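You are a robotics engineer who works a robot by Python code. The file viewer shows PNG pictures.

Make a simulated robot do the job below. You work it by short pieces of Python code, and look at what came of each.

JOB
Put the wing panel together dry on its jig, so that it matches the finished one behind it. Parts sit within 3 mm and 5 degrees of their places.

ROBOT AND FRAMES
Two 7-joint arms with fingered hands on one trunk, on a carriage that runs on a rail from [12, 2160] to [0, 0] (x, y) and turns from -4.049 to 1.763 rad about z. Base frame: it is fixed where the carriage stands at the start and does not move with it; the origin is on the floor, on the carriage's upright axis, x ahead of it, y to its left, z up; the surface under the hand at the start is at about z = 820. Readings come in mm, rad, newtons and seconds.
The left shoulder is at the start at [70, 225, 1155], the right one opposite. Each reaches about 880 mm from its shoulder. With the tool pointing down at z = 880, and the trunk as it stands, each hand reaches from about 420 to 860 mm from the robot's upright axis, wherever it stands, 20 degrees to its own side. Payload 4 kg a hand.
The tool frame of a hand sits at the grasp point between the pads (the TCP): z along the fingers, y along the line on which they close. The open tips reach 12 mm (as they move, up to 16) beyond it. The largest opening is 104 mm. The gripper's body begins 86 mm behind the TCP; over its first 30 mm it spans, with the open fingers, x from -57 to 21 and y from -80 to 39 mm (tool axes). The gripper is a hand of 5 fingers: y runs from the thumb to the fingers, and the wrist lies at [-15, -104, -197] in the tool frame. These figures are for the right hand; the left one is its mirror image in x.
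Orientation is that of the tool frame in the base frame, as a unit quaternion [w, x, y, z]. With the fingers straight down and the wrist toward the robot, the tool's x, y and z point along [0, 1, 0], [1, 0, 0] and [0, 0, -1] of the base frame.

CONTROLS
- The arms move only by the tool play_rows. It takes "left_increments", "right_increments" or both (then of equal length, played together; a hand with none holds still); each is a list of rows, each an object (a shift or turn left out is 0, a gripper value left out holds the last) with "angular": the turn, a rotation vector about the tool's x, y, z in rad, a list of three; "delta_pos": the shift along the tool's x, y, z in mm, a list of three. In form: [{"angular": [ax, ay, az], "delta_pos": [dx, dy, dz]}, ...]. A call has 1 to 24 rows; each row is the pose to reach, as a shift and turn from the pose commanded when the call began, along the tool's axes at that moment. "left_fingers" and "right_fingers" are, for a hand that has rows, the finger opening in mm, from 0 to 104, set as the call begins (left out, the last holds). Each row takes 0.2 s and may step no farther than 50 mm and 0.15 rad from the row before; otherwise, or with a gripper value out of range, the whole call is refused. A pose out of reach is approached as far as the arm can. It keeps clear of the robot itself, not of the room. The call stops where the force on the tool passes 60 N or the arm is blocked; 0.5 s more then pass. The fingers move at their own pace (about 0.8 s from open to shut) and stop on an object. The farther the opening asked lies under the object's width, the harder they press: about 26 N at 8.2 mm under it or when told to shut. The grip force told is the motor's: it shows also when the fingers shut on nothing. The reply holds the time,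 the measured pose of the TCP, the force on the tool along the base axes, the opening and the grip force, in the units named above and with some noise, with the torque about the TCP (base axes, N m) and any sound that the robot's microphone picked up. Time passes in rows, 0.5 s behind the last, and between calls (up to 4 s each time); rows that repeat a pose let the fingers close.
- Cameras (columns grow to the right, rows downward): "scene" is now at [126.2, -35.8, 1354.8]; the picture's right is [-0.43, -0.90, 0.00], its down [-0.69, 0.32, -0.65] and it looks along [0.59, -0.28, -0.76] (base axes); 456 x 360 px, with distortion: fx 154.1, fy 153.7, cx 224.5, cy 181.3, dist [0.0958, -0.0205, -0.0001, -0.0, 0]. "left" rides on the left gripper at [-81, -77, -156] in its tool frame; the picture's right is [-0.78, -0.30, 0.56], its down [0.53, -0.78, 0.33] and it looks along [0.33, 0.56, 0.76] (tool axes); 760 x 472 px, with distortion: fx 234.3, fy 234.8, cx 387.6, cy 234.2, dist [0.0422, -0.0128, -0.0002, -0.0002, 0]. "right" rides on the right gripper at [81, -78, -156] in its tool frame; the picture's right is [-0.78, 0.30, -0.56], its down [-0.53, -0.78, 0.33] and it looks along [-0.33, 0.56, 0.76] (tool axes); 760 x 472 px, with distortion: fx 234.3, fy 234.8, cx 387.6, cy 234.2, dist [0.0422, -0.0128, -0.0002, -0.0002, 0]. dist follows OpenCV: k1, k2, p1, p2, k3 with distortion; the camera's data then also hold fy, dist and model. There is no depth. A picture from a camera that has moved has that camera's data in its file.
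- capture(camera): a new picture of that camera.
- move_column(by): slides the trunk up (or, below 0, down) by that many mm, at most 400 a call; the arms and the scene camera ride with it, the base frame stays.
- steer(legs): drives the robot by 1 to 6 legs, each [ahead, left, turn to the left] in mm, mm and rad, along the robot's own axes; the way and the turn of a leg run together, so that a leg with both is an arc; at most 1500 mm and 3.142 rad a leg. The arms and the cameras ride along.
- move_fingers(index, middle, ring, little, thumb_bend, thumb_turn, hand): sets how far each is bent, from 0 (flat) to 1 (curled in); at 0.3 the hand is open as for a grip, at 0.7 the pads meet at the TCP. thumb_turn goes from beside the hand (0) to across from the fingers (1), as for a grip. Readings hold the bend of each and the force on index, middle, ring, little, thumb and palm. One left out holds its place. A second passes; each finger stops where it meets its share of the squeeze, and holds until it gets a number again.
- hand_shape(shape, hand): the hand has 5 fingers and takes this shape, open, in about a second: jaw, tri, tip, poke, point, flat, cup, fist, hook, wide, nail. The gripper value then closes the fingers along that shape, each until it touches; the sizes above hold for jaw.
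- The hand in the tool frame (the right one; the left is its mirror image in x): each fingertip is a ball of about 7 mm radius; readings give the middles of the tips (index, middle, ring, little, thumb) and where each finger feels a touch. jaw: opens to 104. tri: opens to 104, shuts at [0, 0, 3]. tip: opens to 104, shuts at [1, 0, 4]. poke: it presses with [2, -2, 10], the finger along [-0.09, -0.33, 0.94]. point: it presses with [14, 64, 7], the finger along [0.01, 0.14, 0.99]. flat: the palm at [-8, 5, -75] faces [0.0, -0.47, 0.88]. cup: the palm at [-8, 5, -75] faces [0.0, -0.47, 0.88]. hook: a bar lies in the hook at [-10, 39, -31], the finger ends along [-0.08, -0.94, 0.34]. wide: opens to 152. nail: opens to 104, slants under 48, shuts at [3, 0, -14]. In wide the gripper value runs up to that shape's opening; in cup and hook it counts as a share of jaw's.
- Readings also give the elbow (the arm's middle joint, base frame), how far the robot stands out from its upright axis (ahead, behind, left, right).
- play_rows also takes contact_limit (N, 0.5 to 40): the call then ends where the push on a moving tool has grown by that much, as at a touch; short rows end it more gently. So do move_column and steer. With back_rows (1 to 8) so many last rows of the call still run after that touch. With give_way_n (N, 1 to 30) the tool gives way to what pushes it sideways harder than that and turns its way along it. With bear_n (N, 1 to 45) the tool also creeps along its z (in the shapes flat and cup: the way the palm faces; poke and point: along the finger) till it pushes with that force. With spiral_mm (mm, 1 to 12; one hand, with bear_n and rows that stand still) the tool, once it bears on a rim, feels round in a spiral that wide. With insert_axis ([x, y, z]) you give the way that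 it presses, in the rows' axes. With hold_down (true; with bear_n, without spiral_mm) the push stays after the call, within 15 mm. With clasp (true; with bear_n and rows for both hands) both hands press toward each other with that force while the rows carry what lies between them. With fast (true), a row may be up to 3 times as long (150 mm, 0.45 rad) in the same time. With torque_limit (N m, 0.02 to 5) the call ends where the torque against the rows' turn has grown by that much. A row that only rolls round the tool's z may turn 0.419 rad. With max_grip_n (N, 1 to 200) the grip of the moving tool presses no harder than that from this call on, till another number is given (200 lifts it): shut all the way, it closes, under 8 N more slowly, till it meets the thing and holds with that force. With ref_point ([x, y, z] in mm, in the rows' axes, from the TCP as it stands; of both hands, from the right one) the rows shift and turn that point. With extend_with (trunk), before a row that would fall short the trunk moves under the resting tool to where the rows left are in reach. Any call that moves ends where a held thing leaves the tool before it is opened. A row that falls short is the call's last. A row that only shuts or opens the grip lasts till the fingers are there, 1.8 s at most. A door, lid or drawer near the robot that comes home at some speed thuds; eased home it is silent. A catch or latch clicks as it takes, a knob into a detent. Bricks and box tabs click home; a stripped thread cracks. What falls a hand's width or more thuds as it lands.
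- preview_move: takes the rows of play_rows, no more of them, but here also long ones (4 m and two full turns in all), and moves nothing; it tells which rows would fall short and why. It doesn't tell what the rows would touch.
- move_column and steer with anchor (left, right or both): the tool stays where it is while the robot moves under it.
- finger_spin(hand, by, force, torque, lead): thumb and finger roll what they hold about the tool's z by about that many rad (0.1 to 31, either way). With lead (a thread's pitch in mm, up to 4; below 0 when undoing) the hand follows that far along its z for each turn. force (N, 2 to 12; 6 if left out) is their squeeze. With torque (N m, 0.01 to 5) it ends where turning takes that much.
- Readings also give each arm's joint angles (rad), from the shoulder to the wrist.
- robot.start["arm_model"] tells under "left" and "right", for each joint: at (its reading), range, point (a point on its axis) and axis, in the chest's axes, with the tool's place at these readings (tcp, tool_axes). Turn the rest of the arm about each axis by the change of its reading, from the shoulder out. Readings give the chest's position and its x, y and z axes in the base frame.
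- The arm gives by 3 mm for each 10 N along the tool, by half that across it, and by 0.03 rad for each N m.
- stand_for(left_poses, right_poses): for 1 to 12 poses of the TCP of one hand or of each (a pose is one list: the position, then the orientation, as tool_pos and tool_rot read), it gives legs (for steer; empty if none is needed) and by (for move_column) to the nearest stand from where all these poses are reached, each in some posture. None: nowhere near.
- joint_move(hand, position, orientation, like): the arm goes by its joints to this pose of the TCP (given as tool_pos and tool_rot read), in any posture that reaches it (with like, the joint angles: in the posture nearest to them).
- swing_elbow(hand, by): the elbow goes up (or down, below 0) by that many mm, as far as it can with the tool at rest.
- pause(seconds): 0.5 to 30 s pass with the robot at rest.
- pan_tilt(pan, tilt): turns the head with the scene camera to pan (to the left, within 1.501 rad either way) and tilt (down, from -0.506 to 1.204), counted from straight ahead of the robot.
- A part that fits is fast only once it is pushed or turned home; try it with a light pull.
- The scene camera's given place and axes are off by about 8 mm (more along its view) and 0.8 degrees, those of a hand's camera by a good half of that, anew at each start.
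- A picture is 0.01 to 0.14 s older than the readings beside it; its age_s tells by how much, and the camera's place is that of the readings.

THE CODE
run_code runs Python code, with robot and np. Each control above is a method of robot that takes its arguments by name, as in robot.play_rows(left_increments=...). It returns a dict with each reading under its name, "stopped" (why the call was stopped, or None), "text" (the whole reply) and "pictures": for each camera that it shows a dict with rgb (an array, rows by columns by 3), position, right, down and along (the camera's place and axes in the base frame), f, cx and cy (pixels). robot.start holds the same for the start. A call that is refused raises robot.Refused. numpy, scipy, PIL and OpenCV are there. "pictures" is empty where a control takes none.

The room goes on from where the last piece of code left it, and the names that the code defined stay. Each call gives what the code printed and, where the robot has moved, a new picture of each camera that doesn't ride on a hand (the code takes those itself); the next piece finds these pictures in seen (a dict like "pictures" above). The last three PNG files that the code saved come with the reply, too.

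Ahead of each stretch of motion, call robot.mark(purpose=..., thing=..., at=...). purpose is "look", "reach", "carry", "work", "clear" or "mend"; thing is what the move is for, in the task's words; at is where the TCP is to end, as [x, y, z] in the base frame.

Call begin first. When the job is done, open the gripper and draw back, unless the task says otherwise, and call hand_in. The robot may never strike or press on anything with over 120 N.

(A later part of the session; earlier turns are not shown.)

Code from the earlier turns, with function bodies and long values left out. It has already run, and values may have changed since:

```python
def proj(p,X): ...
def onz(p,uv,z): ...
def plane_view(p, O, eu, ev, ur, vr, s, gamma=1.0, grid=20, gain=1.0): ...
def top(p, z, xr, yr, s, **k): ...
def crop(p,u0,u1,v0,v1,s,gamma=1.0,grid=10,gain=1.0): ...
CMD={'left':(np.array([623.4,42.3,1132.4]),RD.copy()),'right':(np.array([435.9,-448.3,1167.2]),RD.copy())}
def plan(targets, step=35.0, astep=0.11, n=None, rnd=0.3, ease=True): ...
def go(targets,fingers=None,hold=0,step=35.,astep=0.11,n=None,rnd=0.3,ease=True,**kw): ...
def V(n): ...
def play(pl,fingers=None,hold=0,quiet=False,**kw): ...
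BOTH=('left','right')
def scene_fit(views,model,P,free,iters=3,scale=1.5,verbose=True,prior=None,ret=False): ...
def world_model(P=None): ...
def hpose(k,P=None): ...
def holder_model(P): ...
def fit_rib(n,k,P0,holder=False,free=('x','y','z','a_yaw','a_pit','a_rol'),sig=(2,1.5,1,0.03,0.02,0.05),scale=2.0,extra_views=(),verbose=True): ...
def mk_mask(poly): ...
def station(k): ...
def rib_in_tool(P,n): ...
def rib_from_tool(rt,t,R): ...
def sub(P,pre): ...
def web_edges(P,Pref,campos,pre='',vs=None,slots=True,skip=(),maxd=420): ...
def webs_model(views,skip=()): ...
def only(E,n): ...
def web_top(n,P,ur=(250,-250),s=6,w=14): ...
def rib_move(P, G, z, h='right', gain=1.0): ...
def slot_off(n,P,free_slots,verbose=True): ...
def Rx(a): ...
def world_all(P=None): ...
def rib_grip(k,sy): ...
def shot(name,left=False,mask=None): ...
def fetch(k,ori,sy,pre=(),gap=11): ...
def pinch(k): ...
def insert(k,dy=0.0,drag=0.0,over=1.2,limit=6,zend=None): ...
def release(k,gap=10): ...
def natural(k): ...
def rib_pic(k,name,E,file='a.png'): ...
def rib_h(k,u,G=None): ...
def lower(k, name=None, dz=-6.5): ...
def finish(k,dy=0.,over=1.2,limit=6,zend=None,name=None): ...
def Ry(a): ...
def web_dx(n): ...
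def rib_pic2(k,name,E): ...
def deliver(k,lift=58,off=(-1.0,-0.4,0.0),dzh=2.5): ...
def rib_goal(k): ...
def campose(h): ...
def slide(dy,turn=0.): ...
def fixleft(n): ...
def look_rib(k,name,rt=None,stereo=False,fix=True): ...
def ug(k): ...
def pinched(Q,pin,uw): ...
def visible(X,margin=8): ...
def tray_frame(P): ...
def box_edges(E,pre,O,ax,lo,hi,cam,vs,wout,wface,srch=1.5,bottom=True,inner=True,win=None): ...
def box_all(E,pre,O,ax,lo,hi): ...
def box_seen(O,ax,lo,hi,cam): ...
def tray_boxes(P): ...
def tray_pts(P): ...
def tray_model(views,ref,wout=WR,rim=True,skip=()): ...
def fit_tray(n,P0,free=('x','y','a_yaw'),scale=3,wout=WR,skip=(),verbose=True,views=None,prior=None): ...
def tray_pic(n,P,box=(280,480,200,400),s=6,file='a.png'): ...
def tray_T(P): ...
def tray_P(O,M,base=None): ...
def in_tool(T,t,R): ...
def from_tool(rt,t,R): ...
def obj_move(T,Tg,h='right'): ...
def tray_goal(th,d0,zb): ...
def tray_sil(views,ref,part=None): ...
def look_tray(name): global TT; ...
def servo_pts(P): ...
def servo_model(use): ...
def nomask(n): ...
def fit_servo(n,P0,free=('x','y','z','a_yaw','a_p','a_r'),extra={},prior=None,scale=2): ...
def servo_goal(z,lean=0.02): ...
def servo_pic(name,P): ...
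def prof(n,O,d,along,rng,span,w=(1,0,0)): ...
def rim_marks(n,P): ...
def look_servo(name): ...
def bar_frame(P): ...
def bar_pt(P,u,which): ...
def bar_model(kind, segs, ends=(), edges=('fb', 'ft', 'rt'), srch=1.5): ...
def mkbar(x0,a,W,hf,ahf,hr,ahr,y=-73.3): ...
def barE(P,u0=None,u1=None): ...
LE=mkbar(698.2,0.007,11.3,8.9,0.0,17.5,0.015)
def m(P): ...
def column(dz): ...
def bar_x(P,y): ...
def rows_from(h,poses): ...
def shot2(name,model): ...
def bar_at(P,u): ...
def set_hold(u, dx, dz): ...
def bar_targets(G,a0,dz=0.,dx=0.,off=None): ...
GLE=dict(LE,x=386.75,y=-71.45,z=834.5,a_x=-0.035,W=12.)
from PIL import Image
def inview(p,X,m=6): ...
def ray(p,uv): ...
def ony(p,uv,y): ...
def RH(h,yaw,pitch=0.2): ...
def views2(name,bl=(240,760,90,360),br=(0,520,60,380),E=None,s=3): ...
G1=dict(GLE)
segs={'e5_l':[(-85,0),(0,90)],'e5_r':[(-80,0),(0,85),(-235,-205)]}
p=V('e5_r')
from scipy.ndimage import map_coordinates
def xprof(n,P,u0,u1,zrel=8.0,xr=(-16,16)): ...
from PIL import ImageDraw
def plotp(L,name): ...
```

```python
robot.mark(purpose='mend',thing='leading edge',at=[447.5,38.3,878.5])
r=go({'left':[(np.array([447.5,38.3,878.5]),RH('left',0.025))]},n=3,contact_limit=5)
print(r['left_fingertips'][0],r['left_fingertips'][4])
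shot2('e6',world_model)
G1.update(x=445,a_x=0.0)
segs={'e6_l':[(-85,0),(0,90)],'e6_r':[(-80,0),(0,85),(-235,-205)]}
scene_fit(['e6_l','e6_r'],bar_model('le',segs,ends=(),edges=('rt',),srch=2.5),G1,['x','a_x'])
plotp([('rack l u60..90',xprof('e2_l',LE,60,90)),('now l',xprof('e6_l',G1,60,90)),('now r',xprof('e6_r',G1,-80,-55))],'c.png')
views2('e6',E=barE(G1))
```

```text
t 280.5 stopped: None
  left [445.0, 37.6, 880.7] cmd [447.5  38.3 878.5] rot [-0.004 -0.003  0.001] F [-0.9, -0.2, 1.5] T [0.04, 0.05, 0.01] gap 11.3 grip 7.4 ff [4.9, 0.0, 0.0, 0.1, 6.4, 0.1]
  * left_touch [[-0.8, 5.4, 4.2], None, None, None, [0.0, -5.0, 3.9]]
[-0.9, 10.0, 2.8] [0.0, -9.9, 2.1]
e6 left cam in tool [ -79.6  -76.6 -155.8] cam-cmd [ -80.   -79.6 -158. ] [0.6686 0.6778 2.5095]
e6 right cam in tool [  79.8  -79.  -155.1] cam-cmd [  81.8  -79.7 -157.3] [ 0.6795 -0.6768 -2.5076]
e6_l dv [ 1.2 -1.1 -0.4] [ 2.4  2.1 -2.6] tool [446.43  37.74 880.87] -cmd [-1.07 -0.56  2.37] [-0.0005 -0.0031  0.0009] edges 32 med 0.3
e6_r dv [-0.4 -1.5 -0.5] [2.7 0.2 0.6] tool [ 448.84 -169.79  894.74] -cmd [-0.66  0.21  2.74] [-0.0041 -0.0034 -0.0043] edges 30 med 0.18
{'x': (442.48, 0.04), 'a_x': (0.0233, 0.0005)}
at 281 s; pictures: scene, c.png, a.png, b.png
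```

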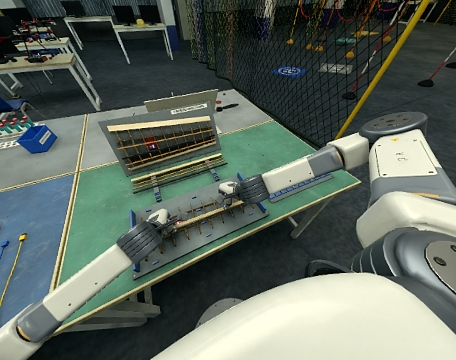

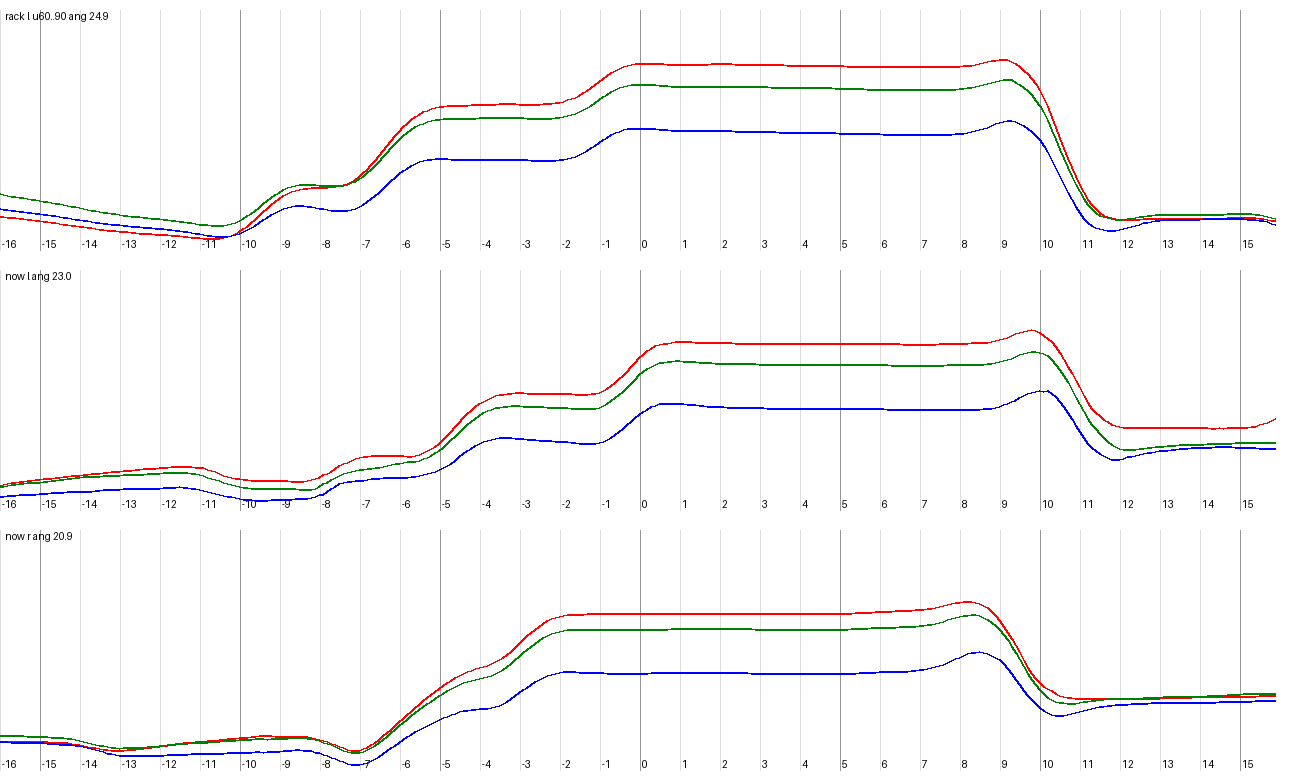

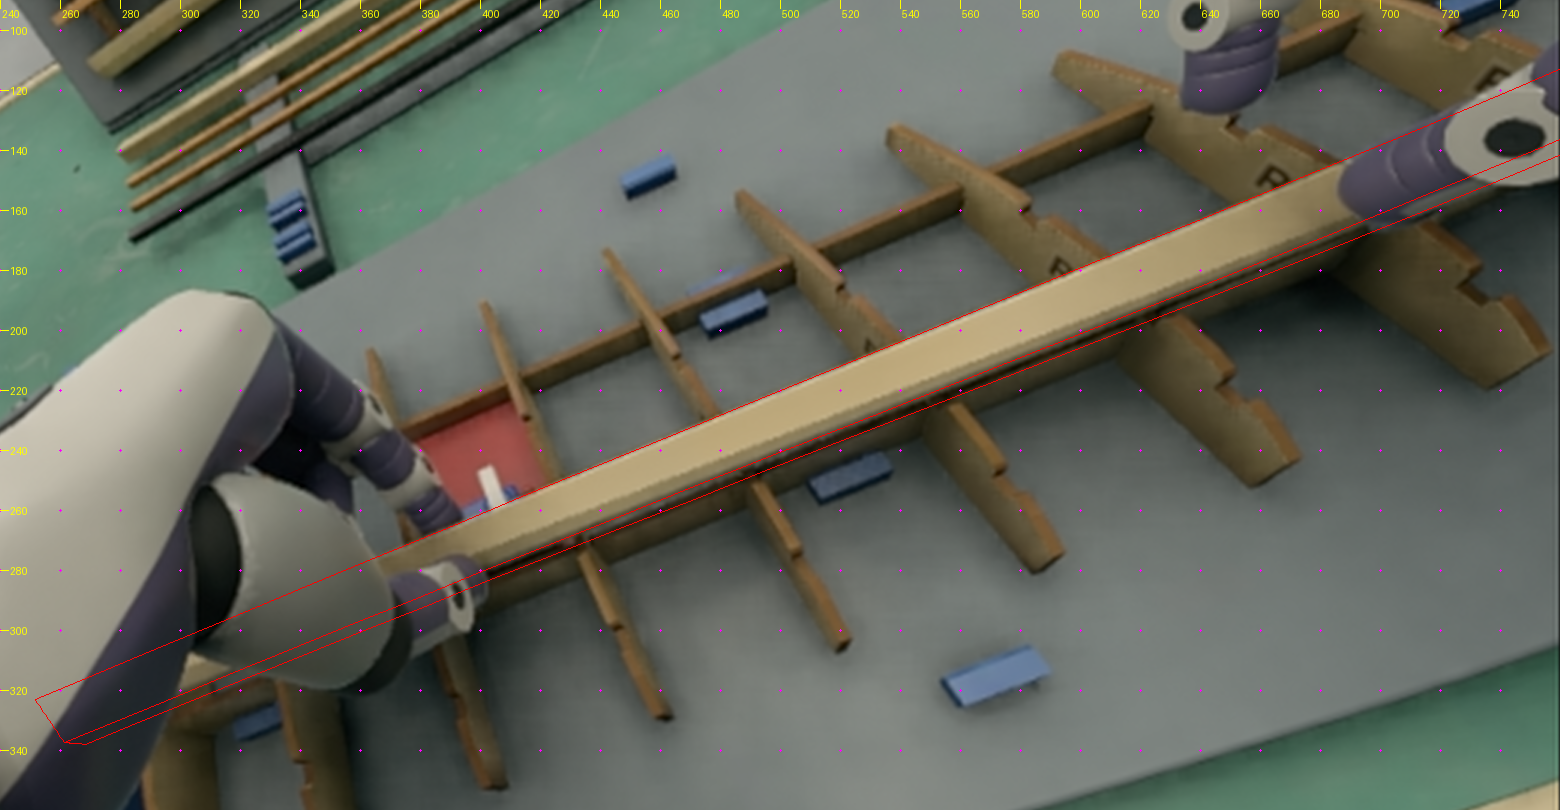

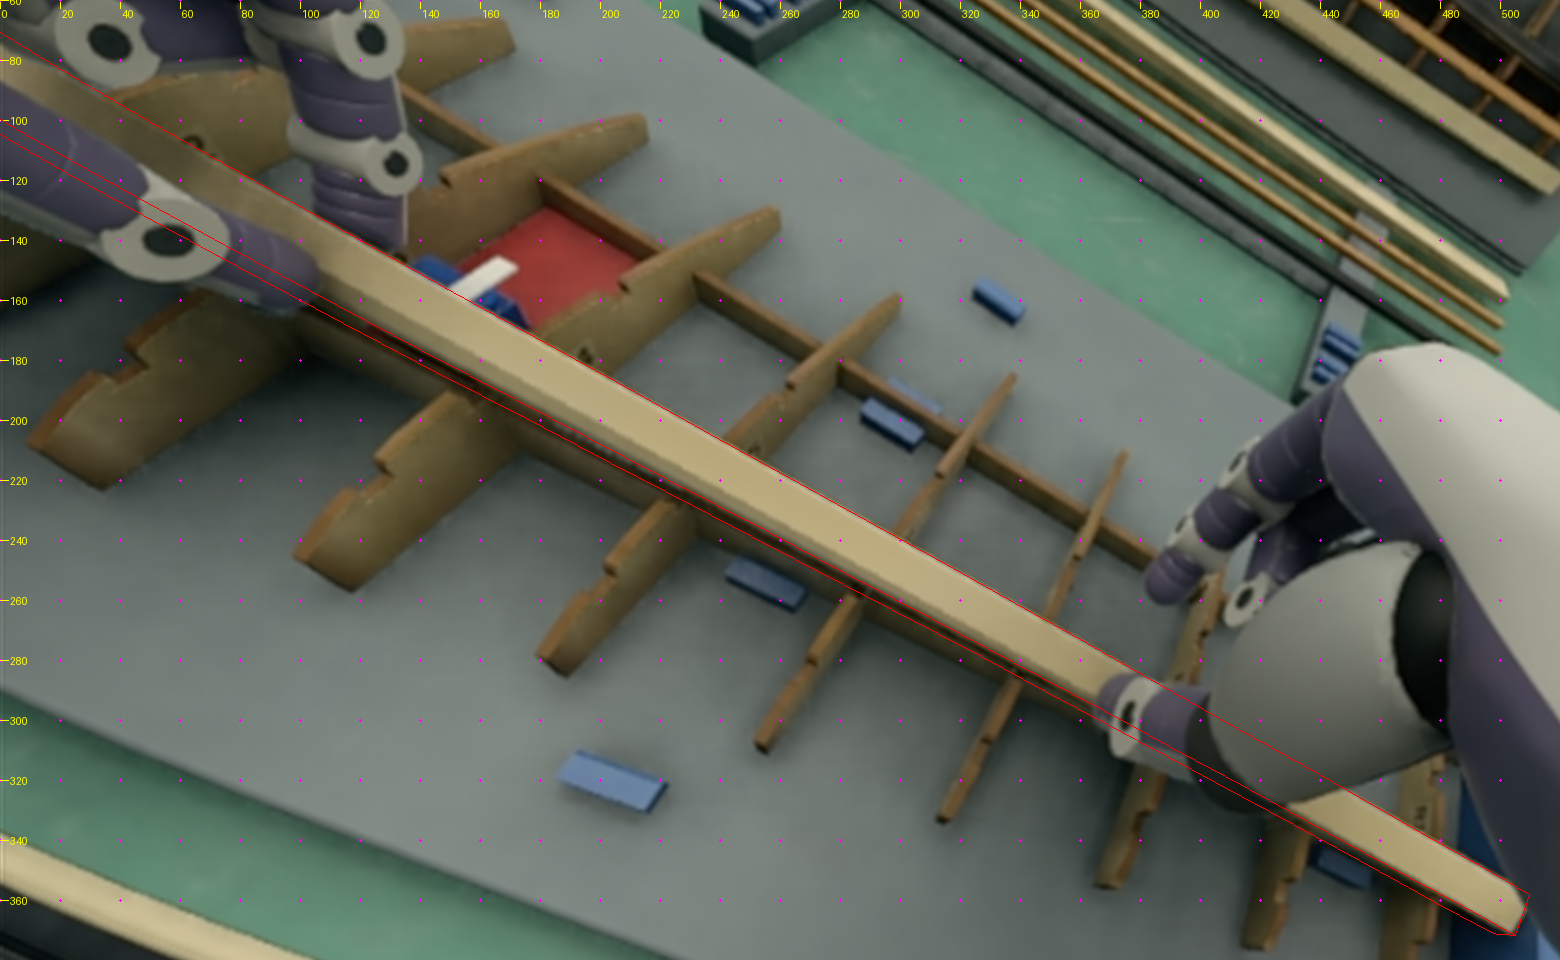

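```python
robot.mark(purpose='mend',thing='leading edge',at=[447.5,38.3,879.5])
r=go({'left':[(np.array([447.5,38.3,879.5]),RH('left',0.07))]},n=3,contact_limit=5)
print(r['left_fingertips'][0],r['left_fingertips'][4])
shot2('e7',world_model)
def fitLE(nm,G,segs=None,inits=((442.5,0.023),(445,0),(447,-0.02),(449,-0.04),(444,0.012),(446,-0.01))):
    best=None
    for x0,a0 in inits:
        # score by contrast across the rear top edge
        sc=0
        for n,us in [(nm+'_l',np.arange(-85,90,5.)),(nm+'_r',np.r_[np.arange(-80,85,5.),np.arange(-235,-205,3.)])]:
            P=dict(G,x=x0,a_x=a0); X=np.array([bar_pt(P,u,'rt') for u in us]); im=V(n)['rgb'][...,0].astype(float)
            a=proj(V(n),X-[1.5,0,0]); b=proj(V(n),X+[1.5,0,0])
            sc+=np.mean(map_coordinates(im,[a[:,1],a[:,0]],order=1)-map_coordinates(im,[b[:,1],b[:,0]],order=1))
        if best is None or sc>best[0]: best=(sc,x0,a0)
    G.update(x=best[1],a_x=best[2])
    segs=segs or {nm+'_l':[(-85,0),(0,90)],nm+'_r':[(-80,0),(0,85),(-235,-205)]}
    scene_fit(list(segs),bar_model('le',segs,ends=(),edges=('rt',),srch=2.0),G,['x','a_x'])
GRID=[(x,a) for x in np.arange(436,456,1.) for a in np.arange(-0.05,0.04,0.006)]
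fitLE('e7',G1,inits=GRID)
plotp([('rack l u60..90',xprof('e2_l',LE,60,90)),('now l',xprof('e7_l',G1,60,90)),('now r',xprof('e7_r',G1,-80,-55))],'c.png')
views2('e7',E=barE(G1))
```

```text
t 281.4 stopped: None
  left [448.4, 39.3, 879.8] cmd [447.5  38.3 879.5] rot [-0.005 -0.006 -0.001] F [-1.2, 0.2, 1.7] T [0.0, 0.02, 0.05] gap 11.3 grip 7.7 ff [5.6, 0.1, 0.1, 0.0, 6.2, 0.1]
  * left_touch [[0.5, 4.1, 3.9], None, None, None, [-0.6, -3.7, 3.8]]
[-0.9, 10.0, 2.8] [0.0, -9.9, 2.1]
e7 left cam in tool [ -82.2  -78.2 -156.7] cam-cmd [ -80.3  -78.2 -157.2] [0.6669 0.6803 2.5072]
e7 right cam in tool [  79.8  -78.9 -155.1] cam-cmd [  81.5  -79.6 -157. ] [ 0.6793 -0.6762 -2.5078]
e7_l dv [-0.2  0.1 -0.8] [ 1.2 -1.4 -5.4] tool [447.55  38.15 881.46] -cmd [ 0.05 -0.15  1.96] [-0.0025 -0.0041 -0.0057] edges 29 med 0.19
e7_r dv [ 0.1 -1.5 -0.4] [2.6 1.4 0.2] tool [ 448.99 -170.13  894.4 ] -cmd [-0.51 -0.13  2.4 ] [-0.0029 -0.0025 -0.004 ] edges 30 med 0.17
{'x': (444.87, 0.04), 'a_x': (0.0148, 0.0005)}
at 281 s; pictures: scene, c.png, a.png, b.png
```

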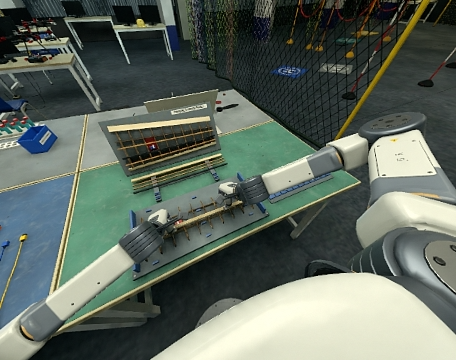

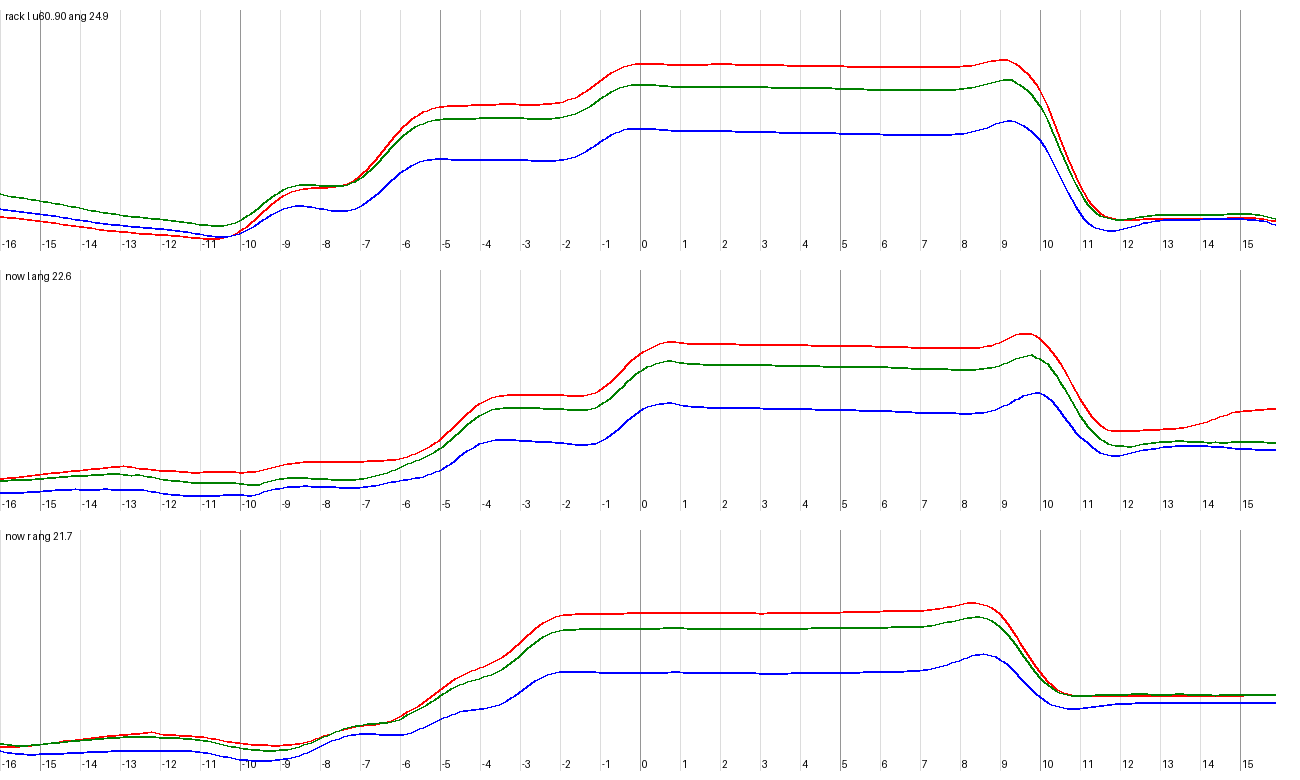

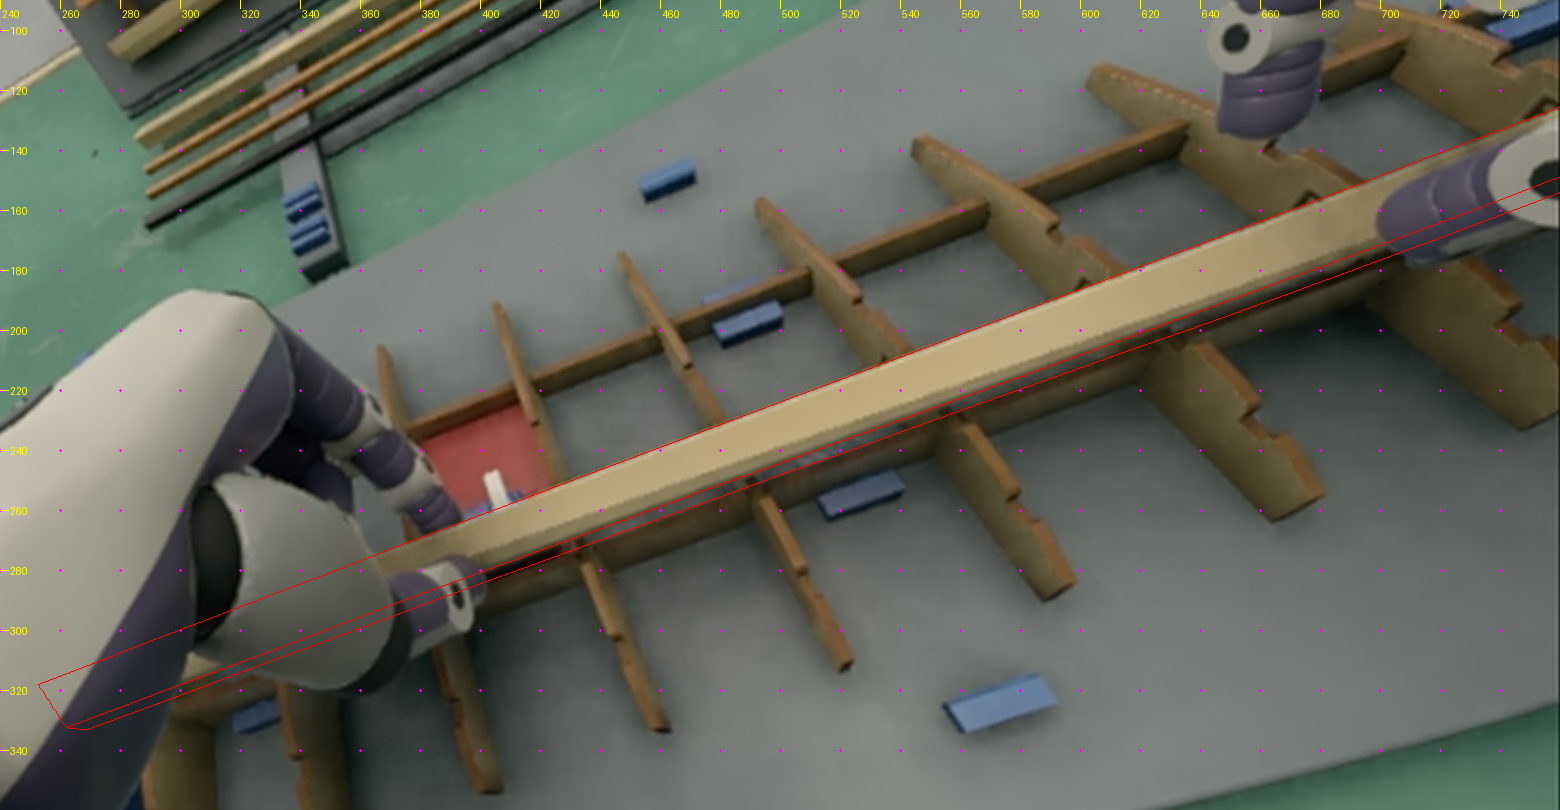

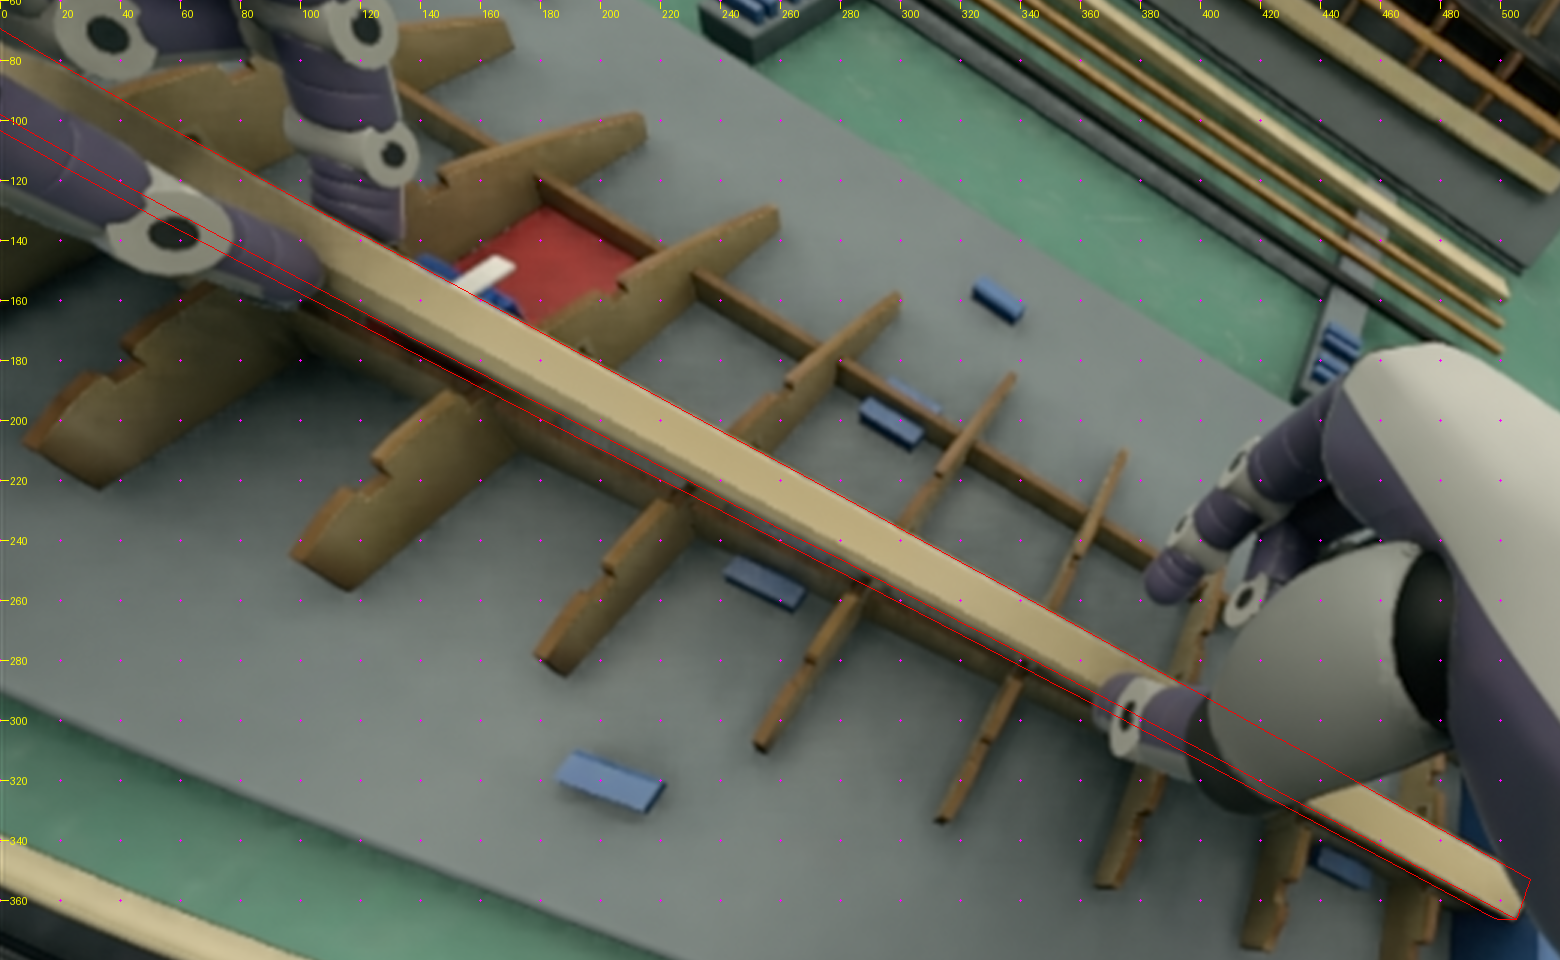

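```python
robot.mark(purpose='mend',thing='leading edge',at=[450.2,76,880])
pl=plan({'left':[(np.array([450.2,76.,880.]),RH('left',-0.012))],'right':[(np.array([446.8,-170.,876.]),RH('right',-0.012))]},n=5)
for h in BOTH: pl[h]=[CMD[h]]*2+list(pl[h])
r=play(pl,fingers={'left':22})
shot2('e8',world_model)
fitLE('e8',G1,segs={'e8_l':[(-70,20),(20,130)],'e8_r':[(-80,20),(20,120),(-235,-215)]},inits=GRID)
plotp([('rack l u60..90',xprof('e2_l',LE,60,90)),('now l',xprof('e8_l',G1,60,90)),('now r',xprof('e8_r',G1,-80,-55))],'c.png')
views2('e8',E=barE(G1))
```

```text
t 284.0 stopped: None
  left [450.0, 75.3, 881.1] cmd [450.2  76.  880. ] rot [-0.007 -0.007  0.001] F [-0.6, -0.5, 0.1] T [-0.01, 0.0, -0.01] gap 23.0 grip 0.0 ff [0.1, 0.0, 0.0, 0.0, 0.0, 0.1]
  right [446.5, -170.3, 879.0] cmd [ 446.8 -170.   876. ] rot [ 0.003  0.003 -0.003] F [-0.3, -0.2, -0.5] T [0.01, -0.02, 0.02] gap 20.4 grip 0.0 ff [0.1, 0.0, 0.1, 0.0, 0.0, 0.0]
e8 left cam in tool [ -80.9  -79.  -156.9] cam-cmd [ -80.7  -80.3 -157.8] [0.6684 0.6824 2.5074]
e8 right cam in tool [  81.3  -78.8 -155.9] cam-cmd [  81.5  -78.4 -159.3] [ 0.6725 -0.669  -2.5104]
e8_l dv [ 0.8 -1.1  0.8] [1.9 5.6 1. ] tool [450.09  75.48 882.05] -cmd [-0.11 -0.52  2.05] [-0.0004 -0.0093  0.004 ] edges 25 med 0.16
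e8_r dv [-0.7  0.5  0.7] [-0.2 -0.5  1.9] tool [ 445.86 -170.42  878.19] -cmd [-0.94 -0.42  2.19] [-0.001   0.001  -0.0008] edges 31 med 0.2
{'x': (448.04, 0.05), 'a_x': (0.0181, 0.0008)}
at 284 s; pictures: scene, c.png, a.png, b.png
```

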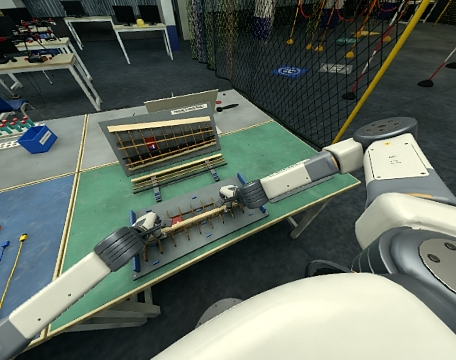

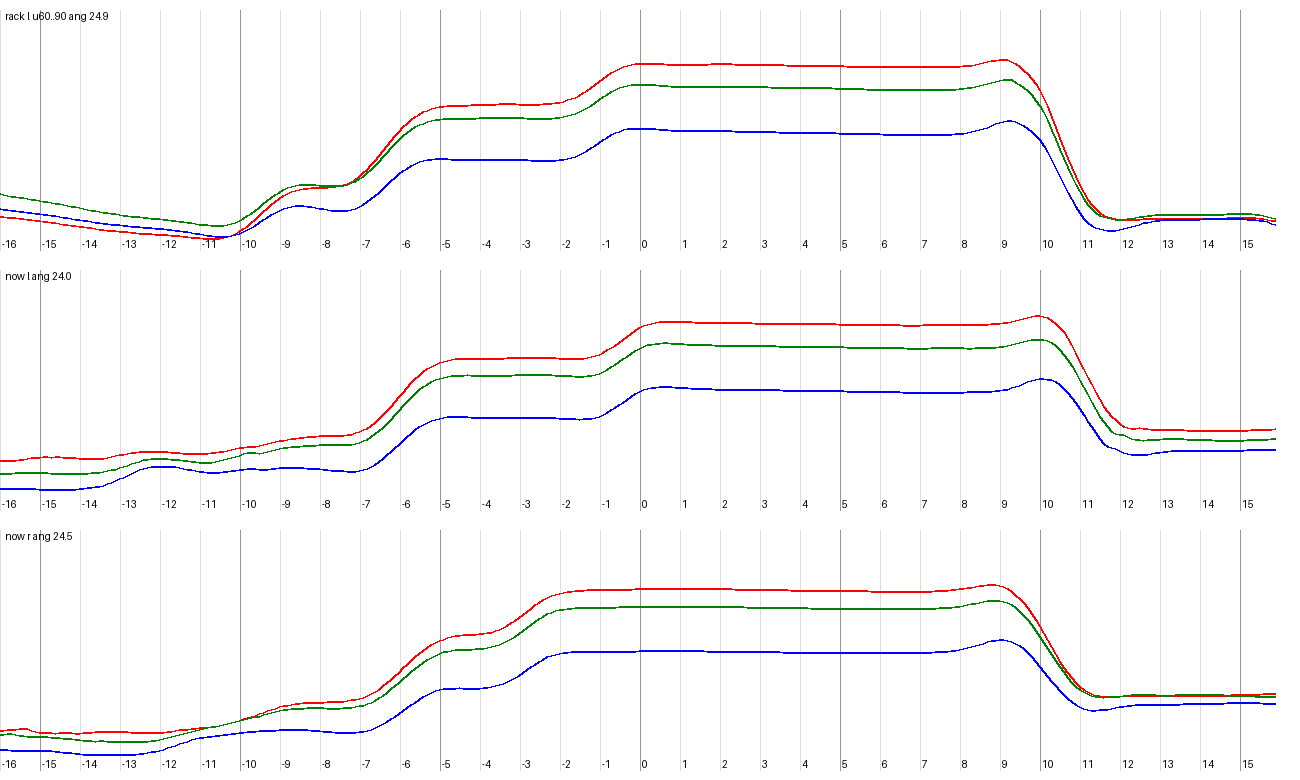

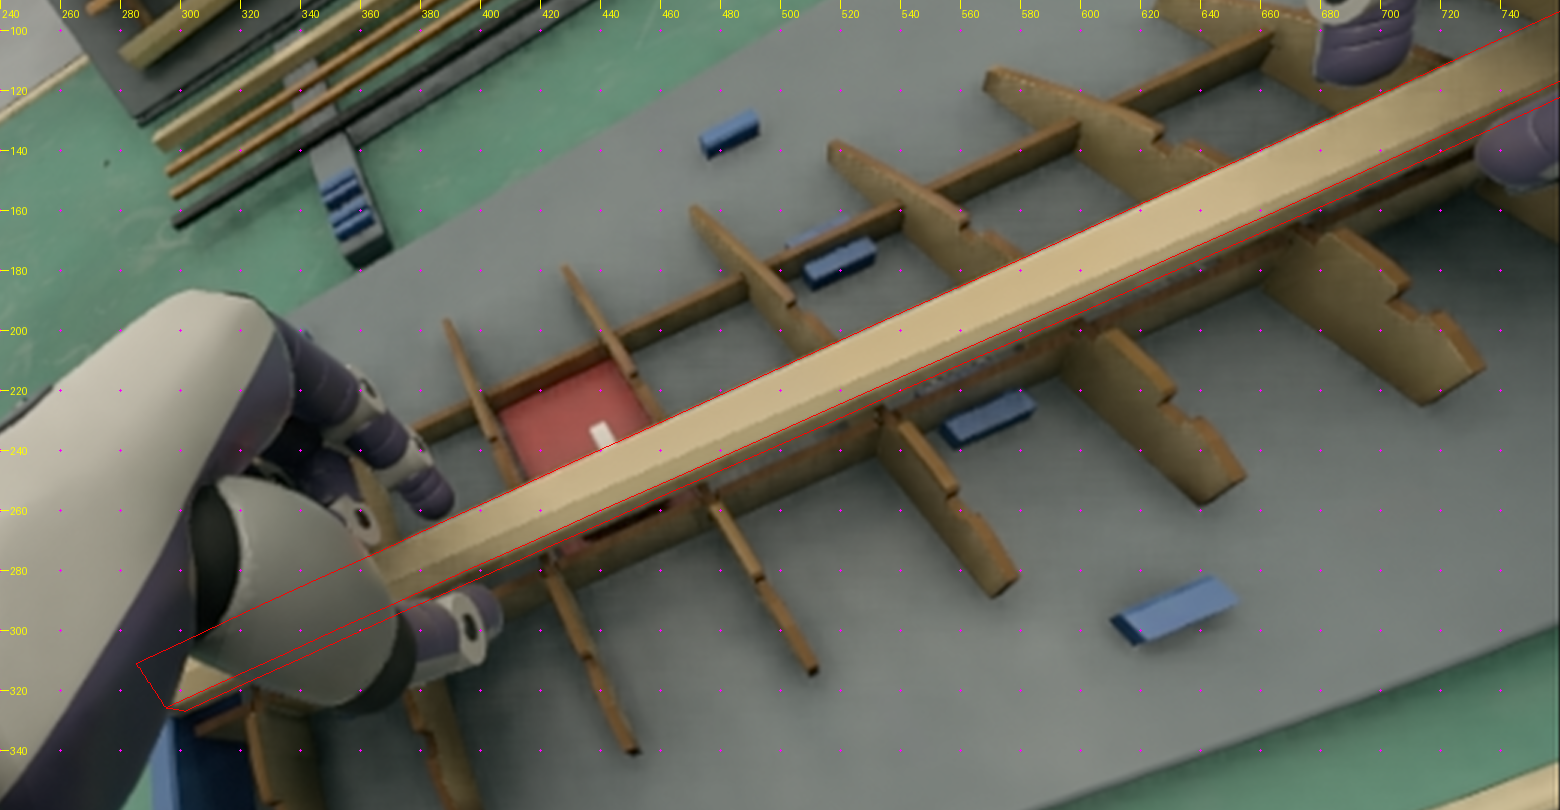

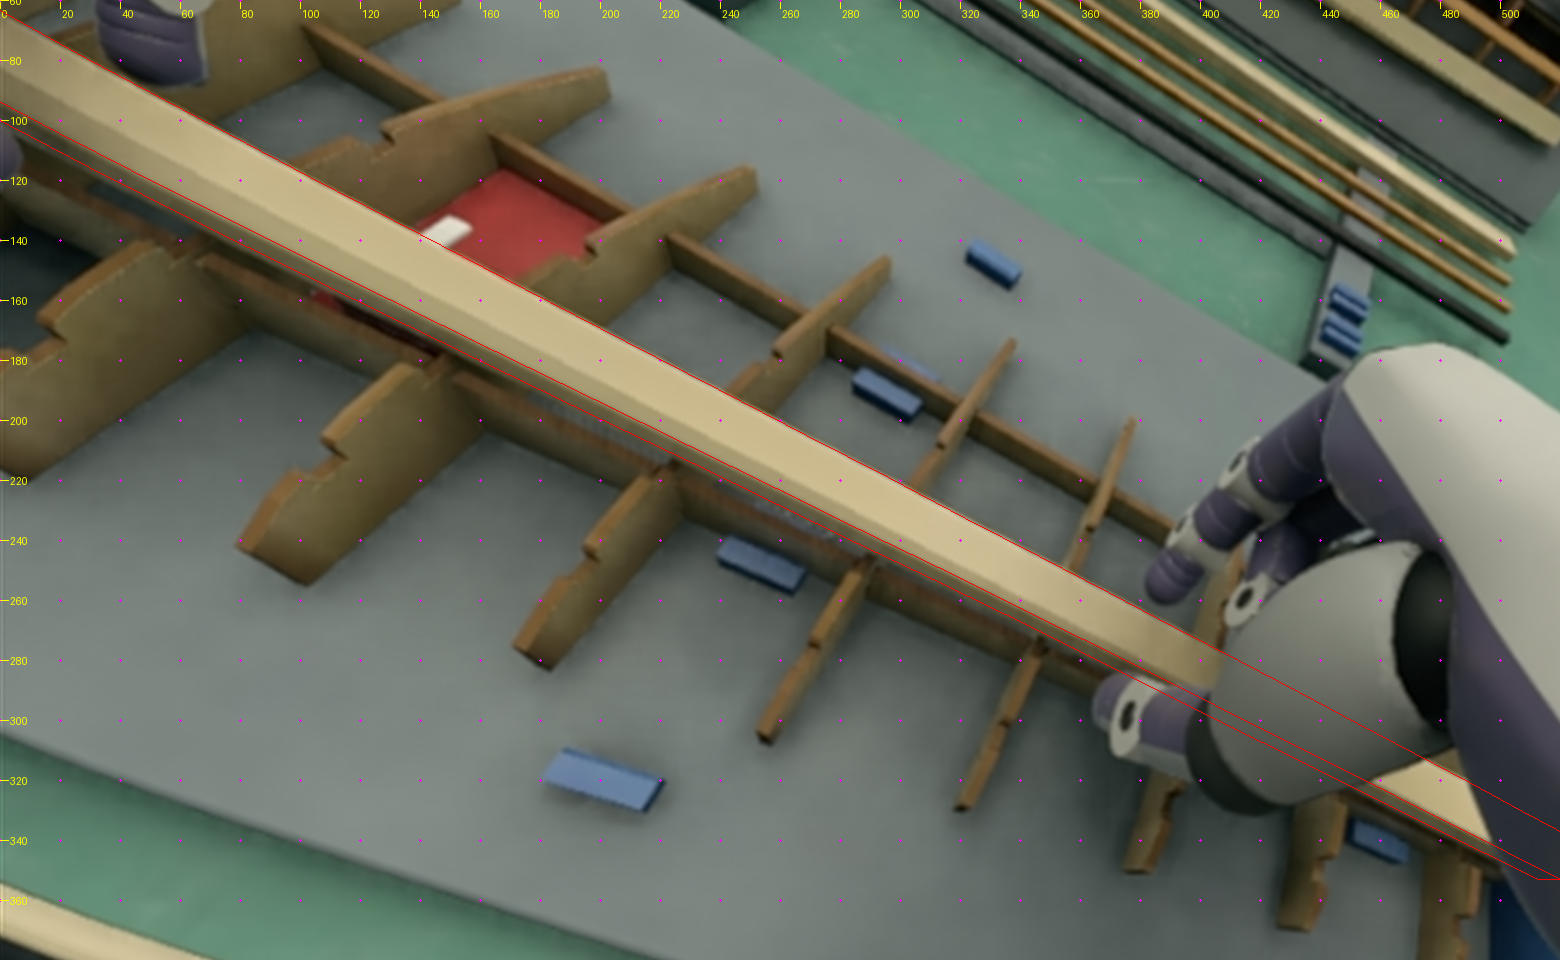

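```python
plane_view(V('e8_l'),np.array([452.,177.,866.6]),np.array([0,-1.,0]),np.array([-1.,0,0]),(-12,25),(-15,25),20,gamma=0.7,grid=5).save('c.png')
OFF={'left':np.array([-0.1,-0.5,2.0]),'right':np.array([-0.8,-0.4,2.2])}
YH={'left':76.,'right':-170.}
T={}
for h in BOTH:
    b=bar_at(G1,YH[h]-G1['y']); tp=np.array([b[0]+(-0.3 if h=='left' else 0.7),YH[h],b[2]+7.5])
    T[h]=[(tp-OFF[h],RH(h,-0.018))]; print(h,tp)
robot.mark(purpose='mend',thing='leading edge',at=list(np.round(T['left'][0][0]+OFF['left'],1)))
r=go(T,n=4,contact_limit=4)
shot2('e9',world_model)
fitLE('e9',G1,segs={'e9_l':[(-70,20),(20,130)],'e9_r':[(-80,20),(20,120)]},inits=[(448.04,0.0181)])
views2('e9',E=barE(G1))
```

```text
left [450.41836969  76.         871.86613217]
right [ 446.96034276 -170.          866.25971027]
t 285.4 stopped: None
  left [450.9, 76.7, 871.1] cmd [450.5  76.5 869.9] rot [-0.005 -0.006  0.   ] F [0.0, -0.4, 0.8] T [-0.01, -0.04, -0.04] gap 23.0 grip 0.1 ff [0.1, 0.1, 0.0, 0.1, 0.0, 0.1]
  right [445.7, -170.2, 867.1] cmd [ 447.8 -169.6  864.1] rot [0.003 0.    0.002] F [0.8, -0.2, 0.0] T [0.02, 0.0, 0.03] gap 20.4 grip 0.1 ff [0.0, 0.1, 0.0, 0.1, 0.0, 0.1]
e9 left cam in tool [ -80.   -79.  -155.8] cam-cmd [ -79.1  -79.6 -157. ] [0.6688 0.68   2.5065]
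e9 right cam in tool [  81.5  -76.3 -155.3] cam-cmd [  80.9  -78.4 -158.6] [ 0.6687 -0.6694 -2.5045]
e9_l dv [ 1.1 -0.9 -0.5] [-0.3  1.7  0.6] tool [450.14  76.37 871.44] -cmd [-0.37 -0.13  1.58] [-0.0028 -0.0078  0.    ] edges 23 med 0.14
e9_r dv [-0.9 -0.5 -0.2] [ 1.1 -0.3  0.8] tool [ 447.23 -169.15  866.47] -cmd [-0.53  0.45  2.41] [-0.0004  0.0013  0.0047] edges 28 med 0.18
{'x': (448.14, 0.04), 'a_x': (0.0183, 0.0008)}
at 285 s; pictures: scene, c.png, a.png, b.png
```

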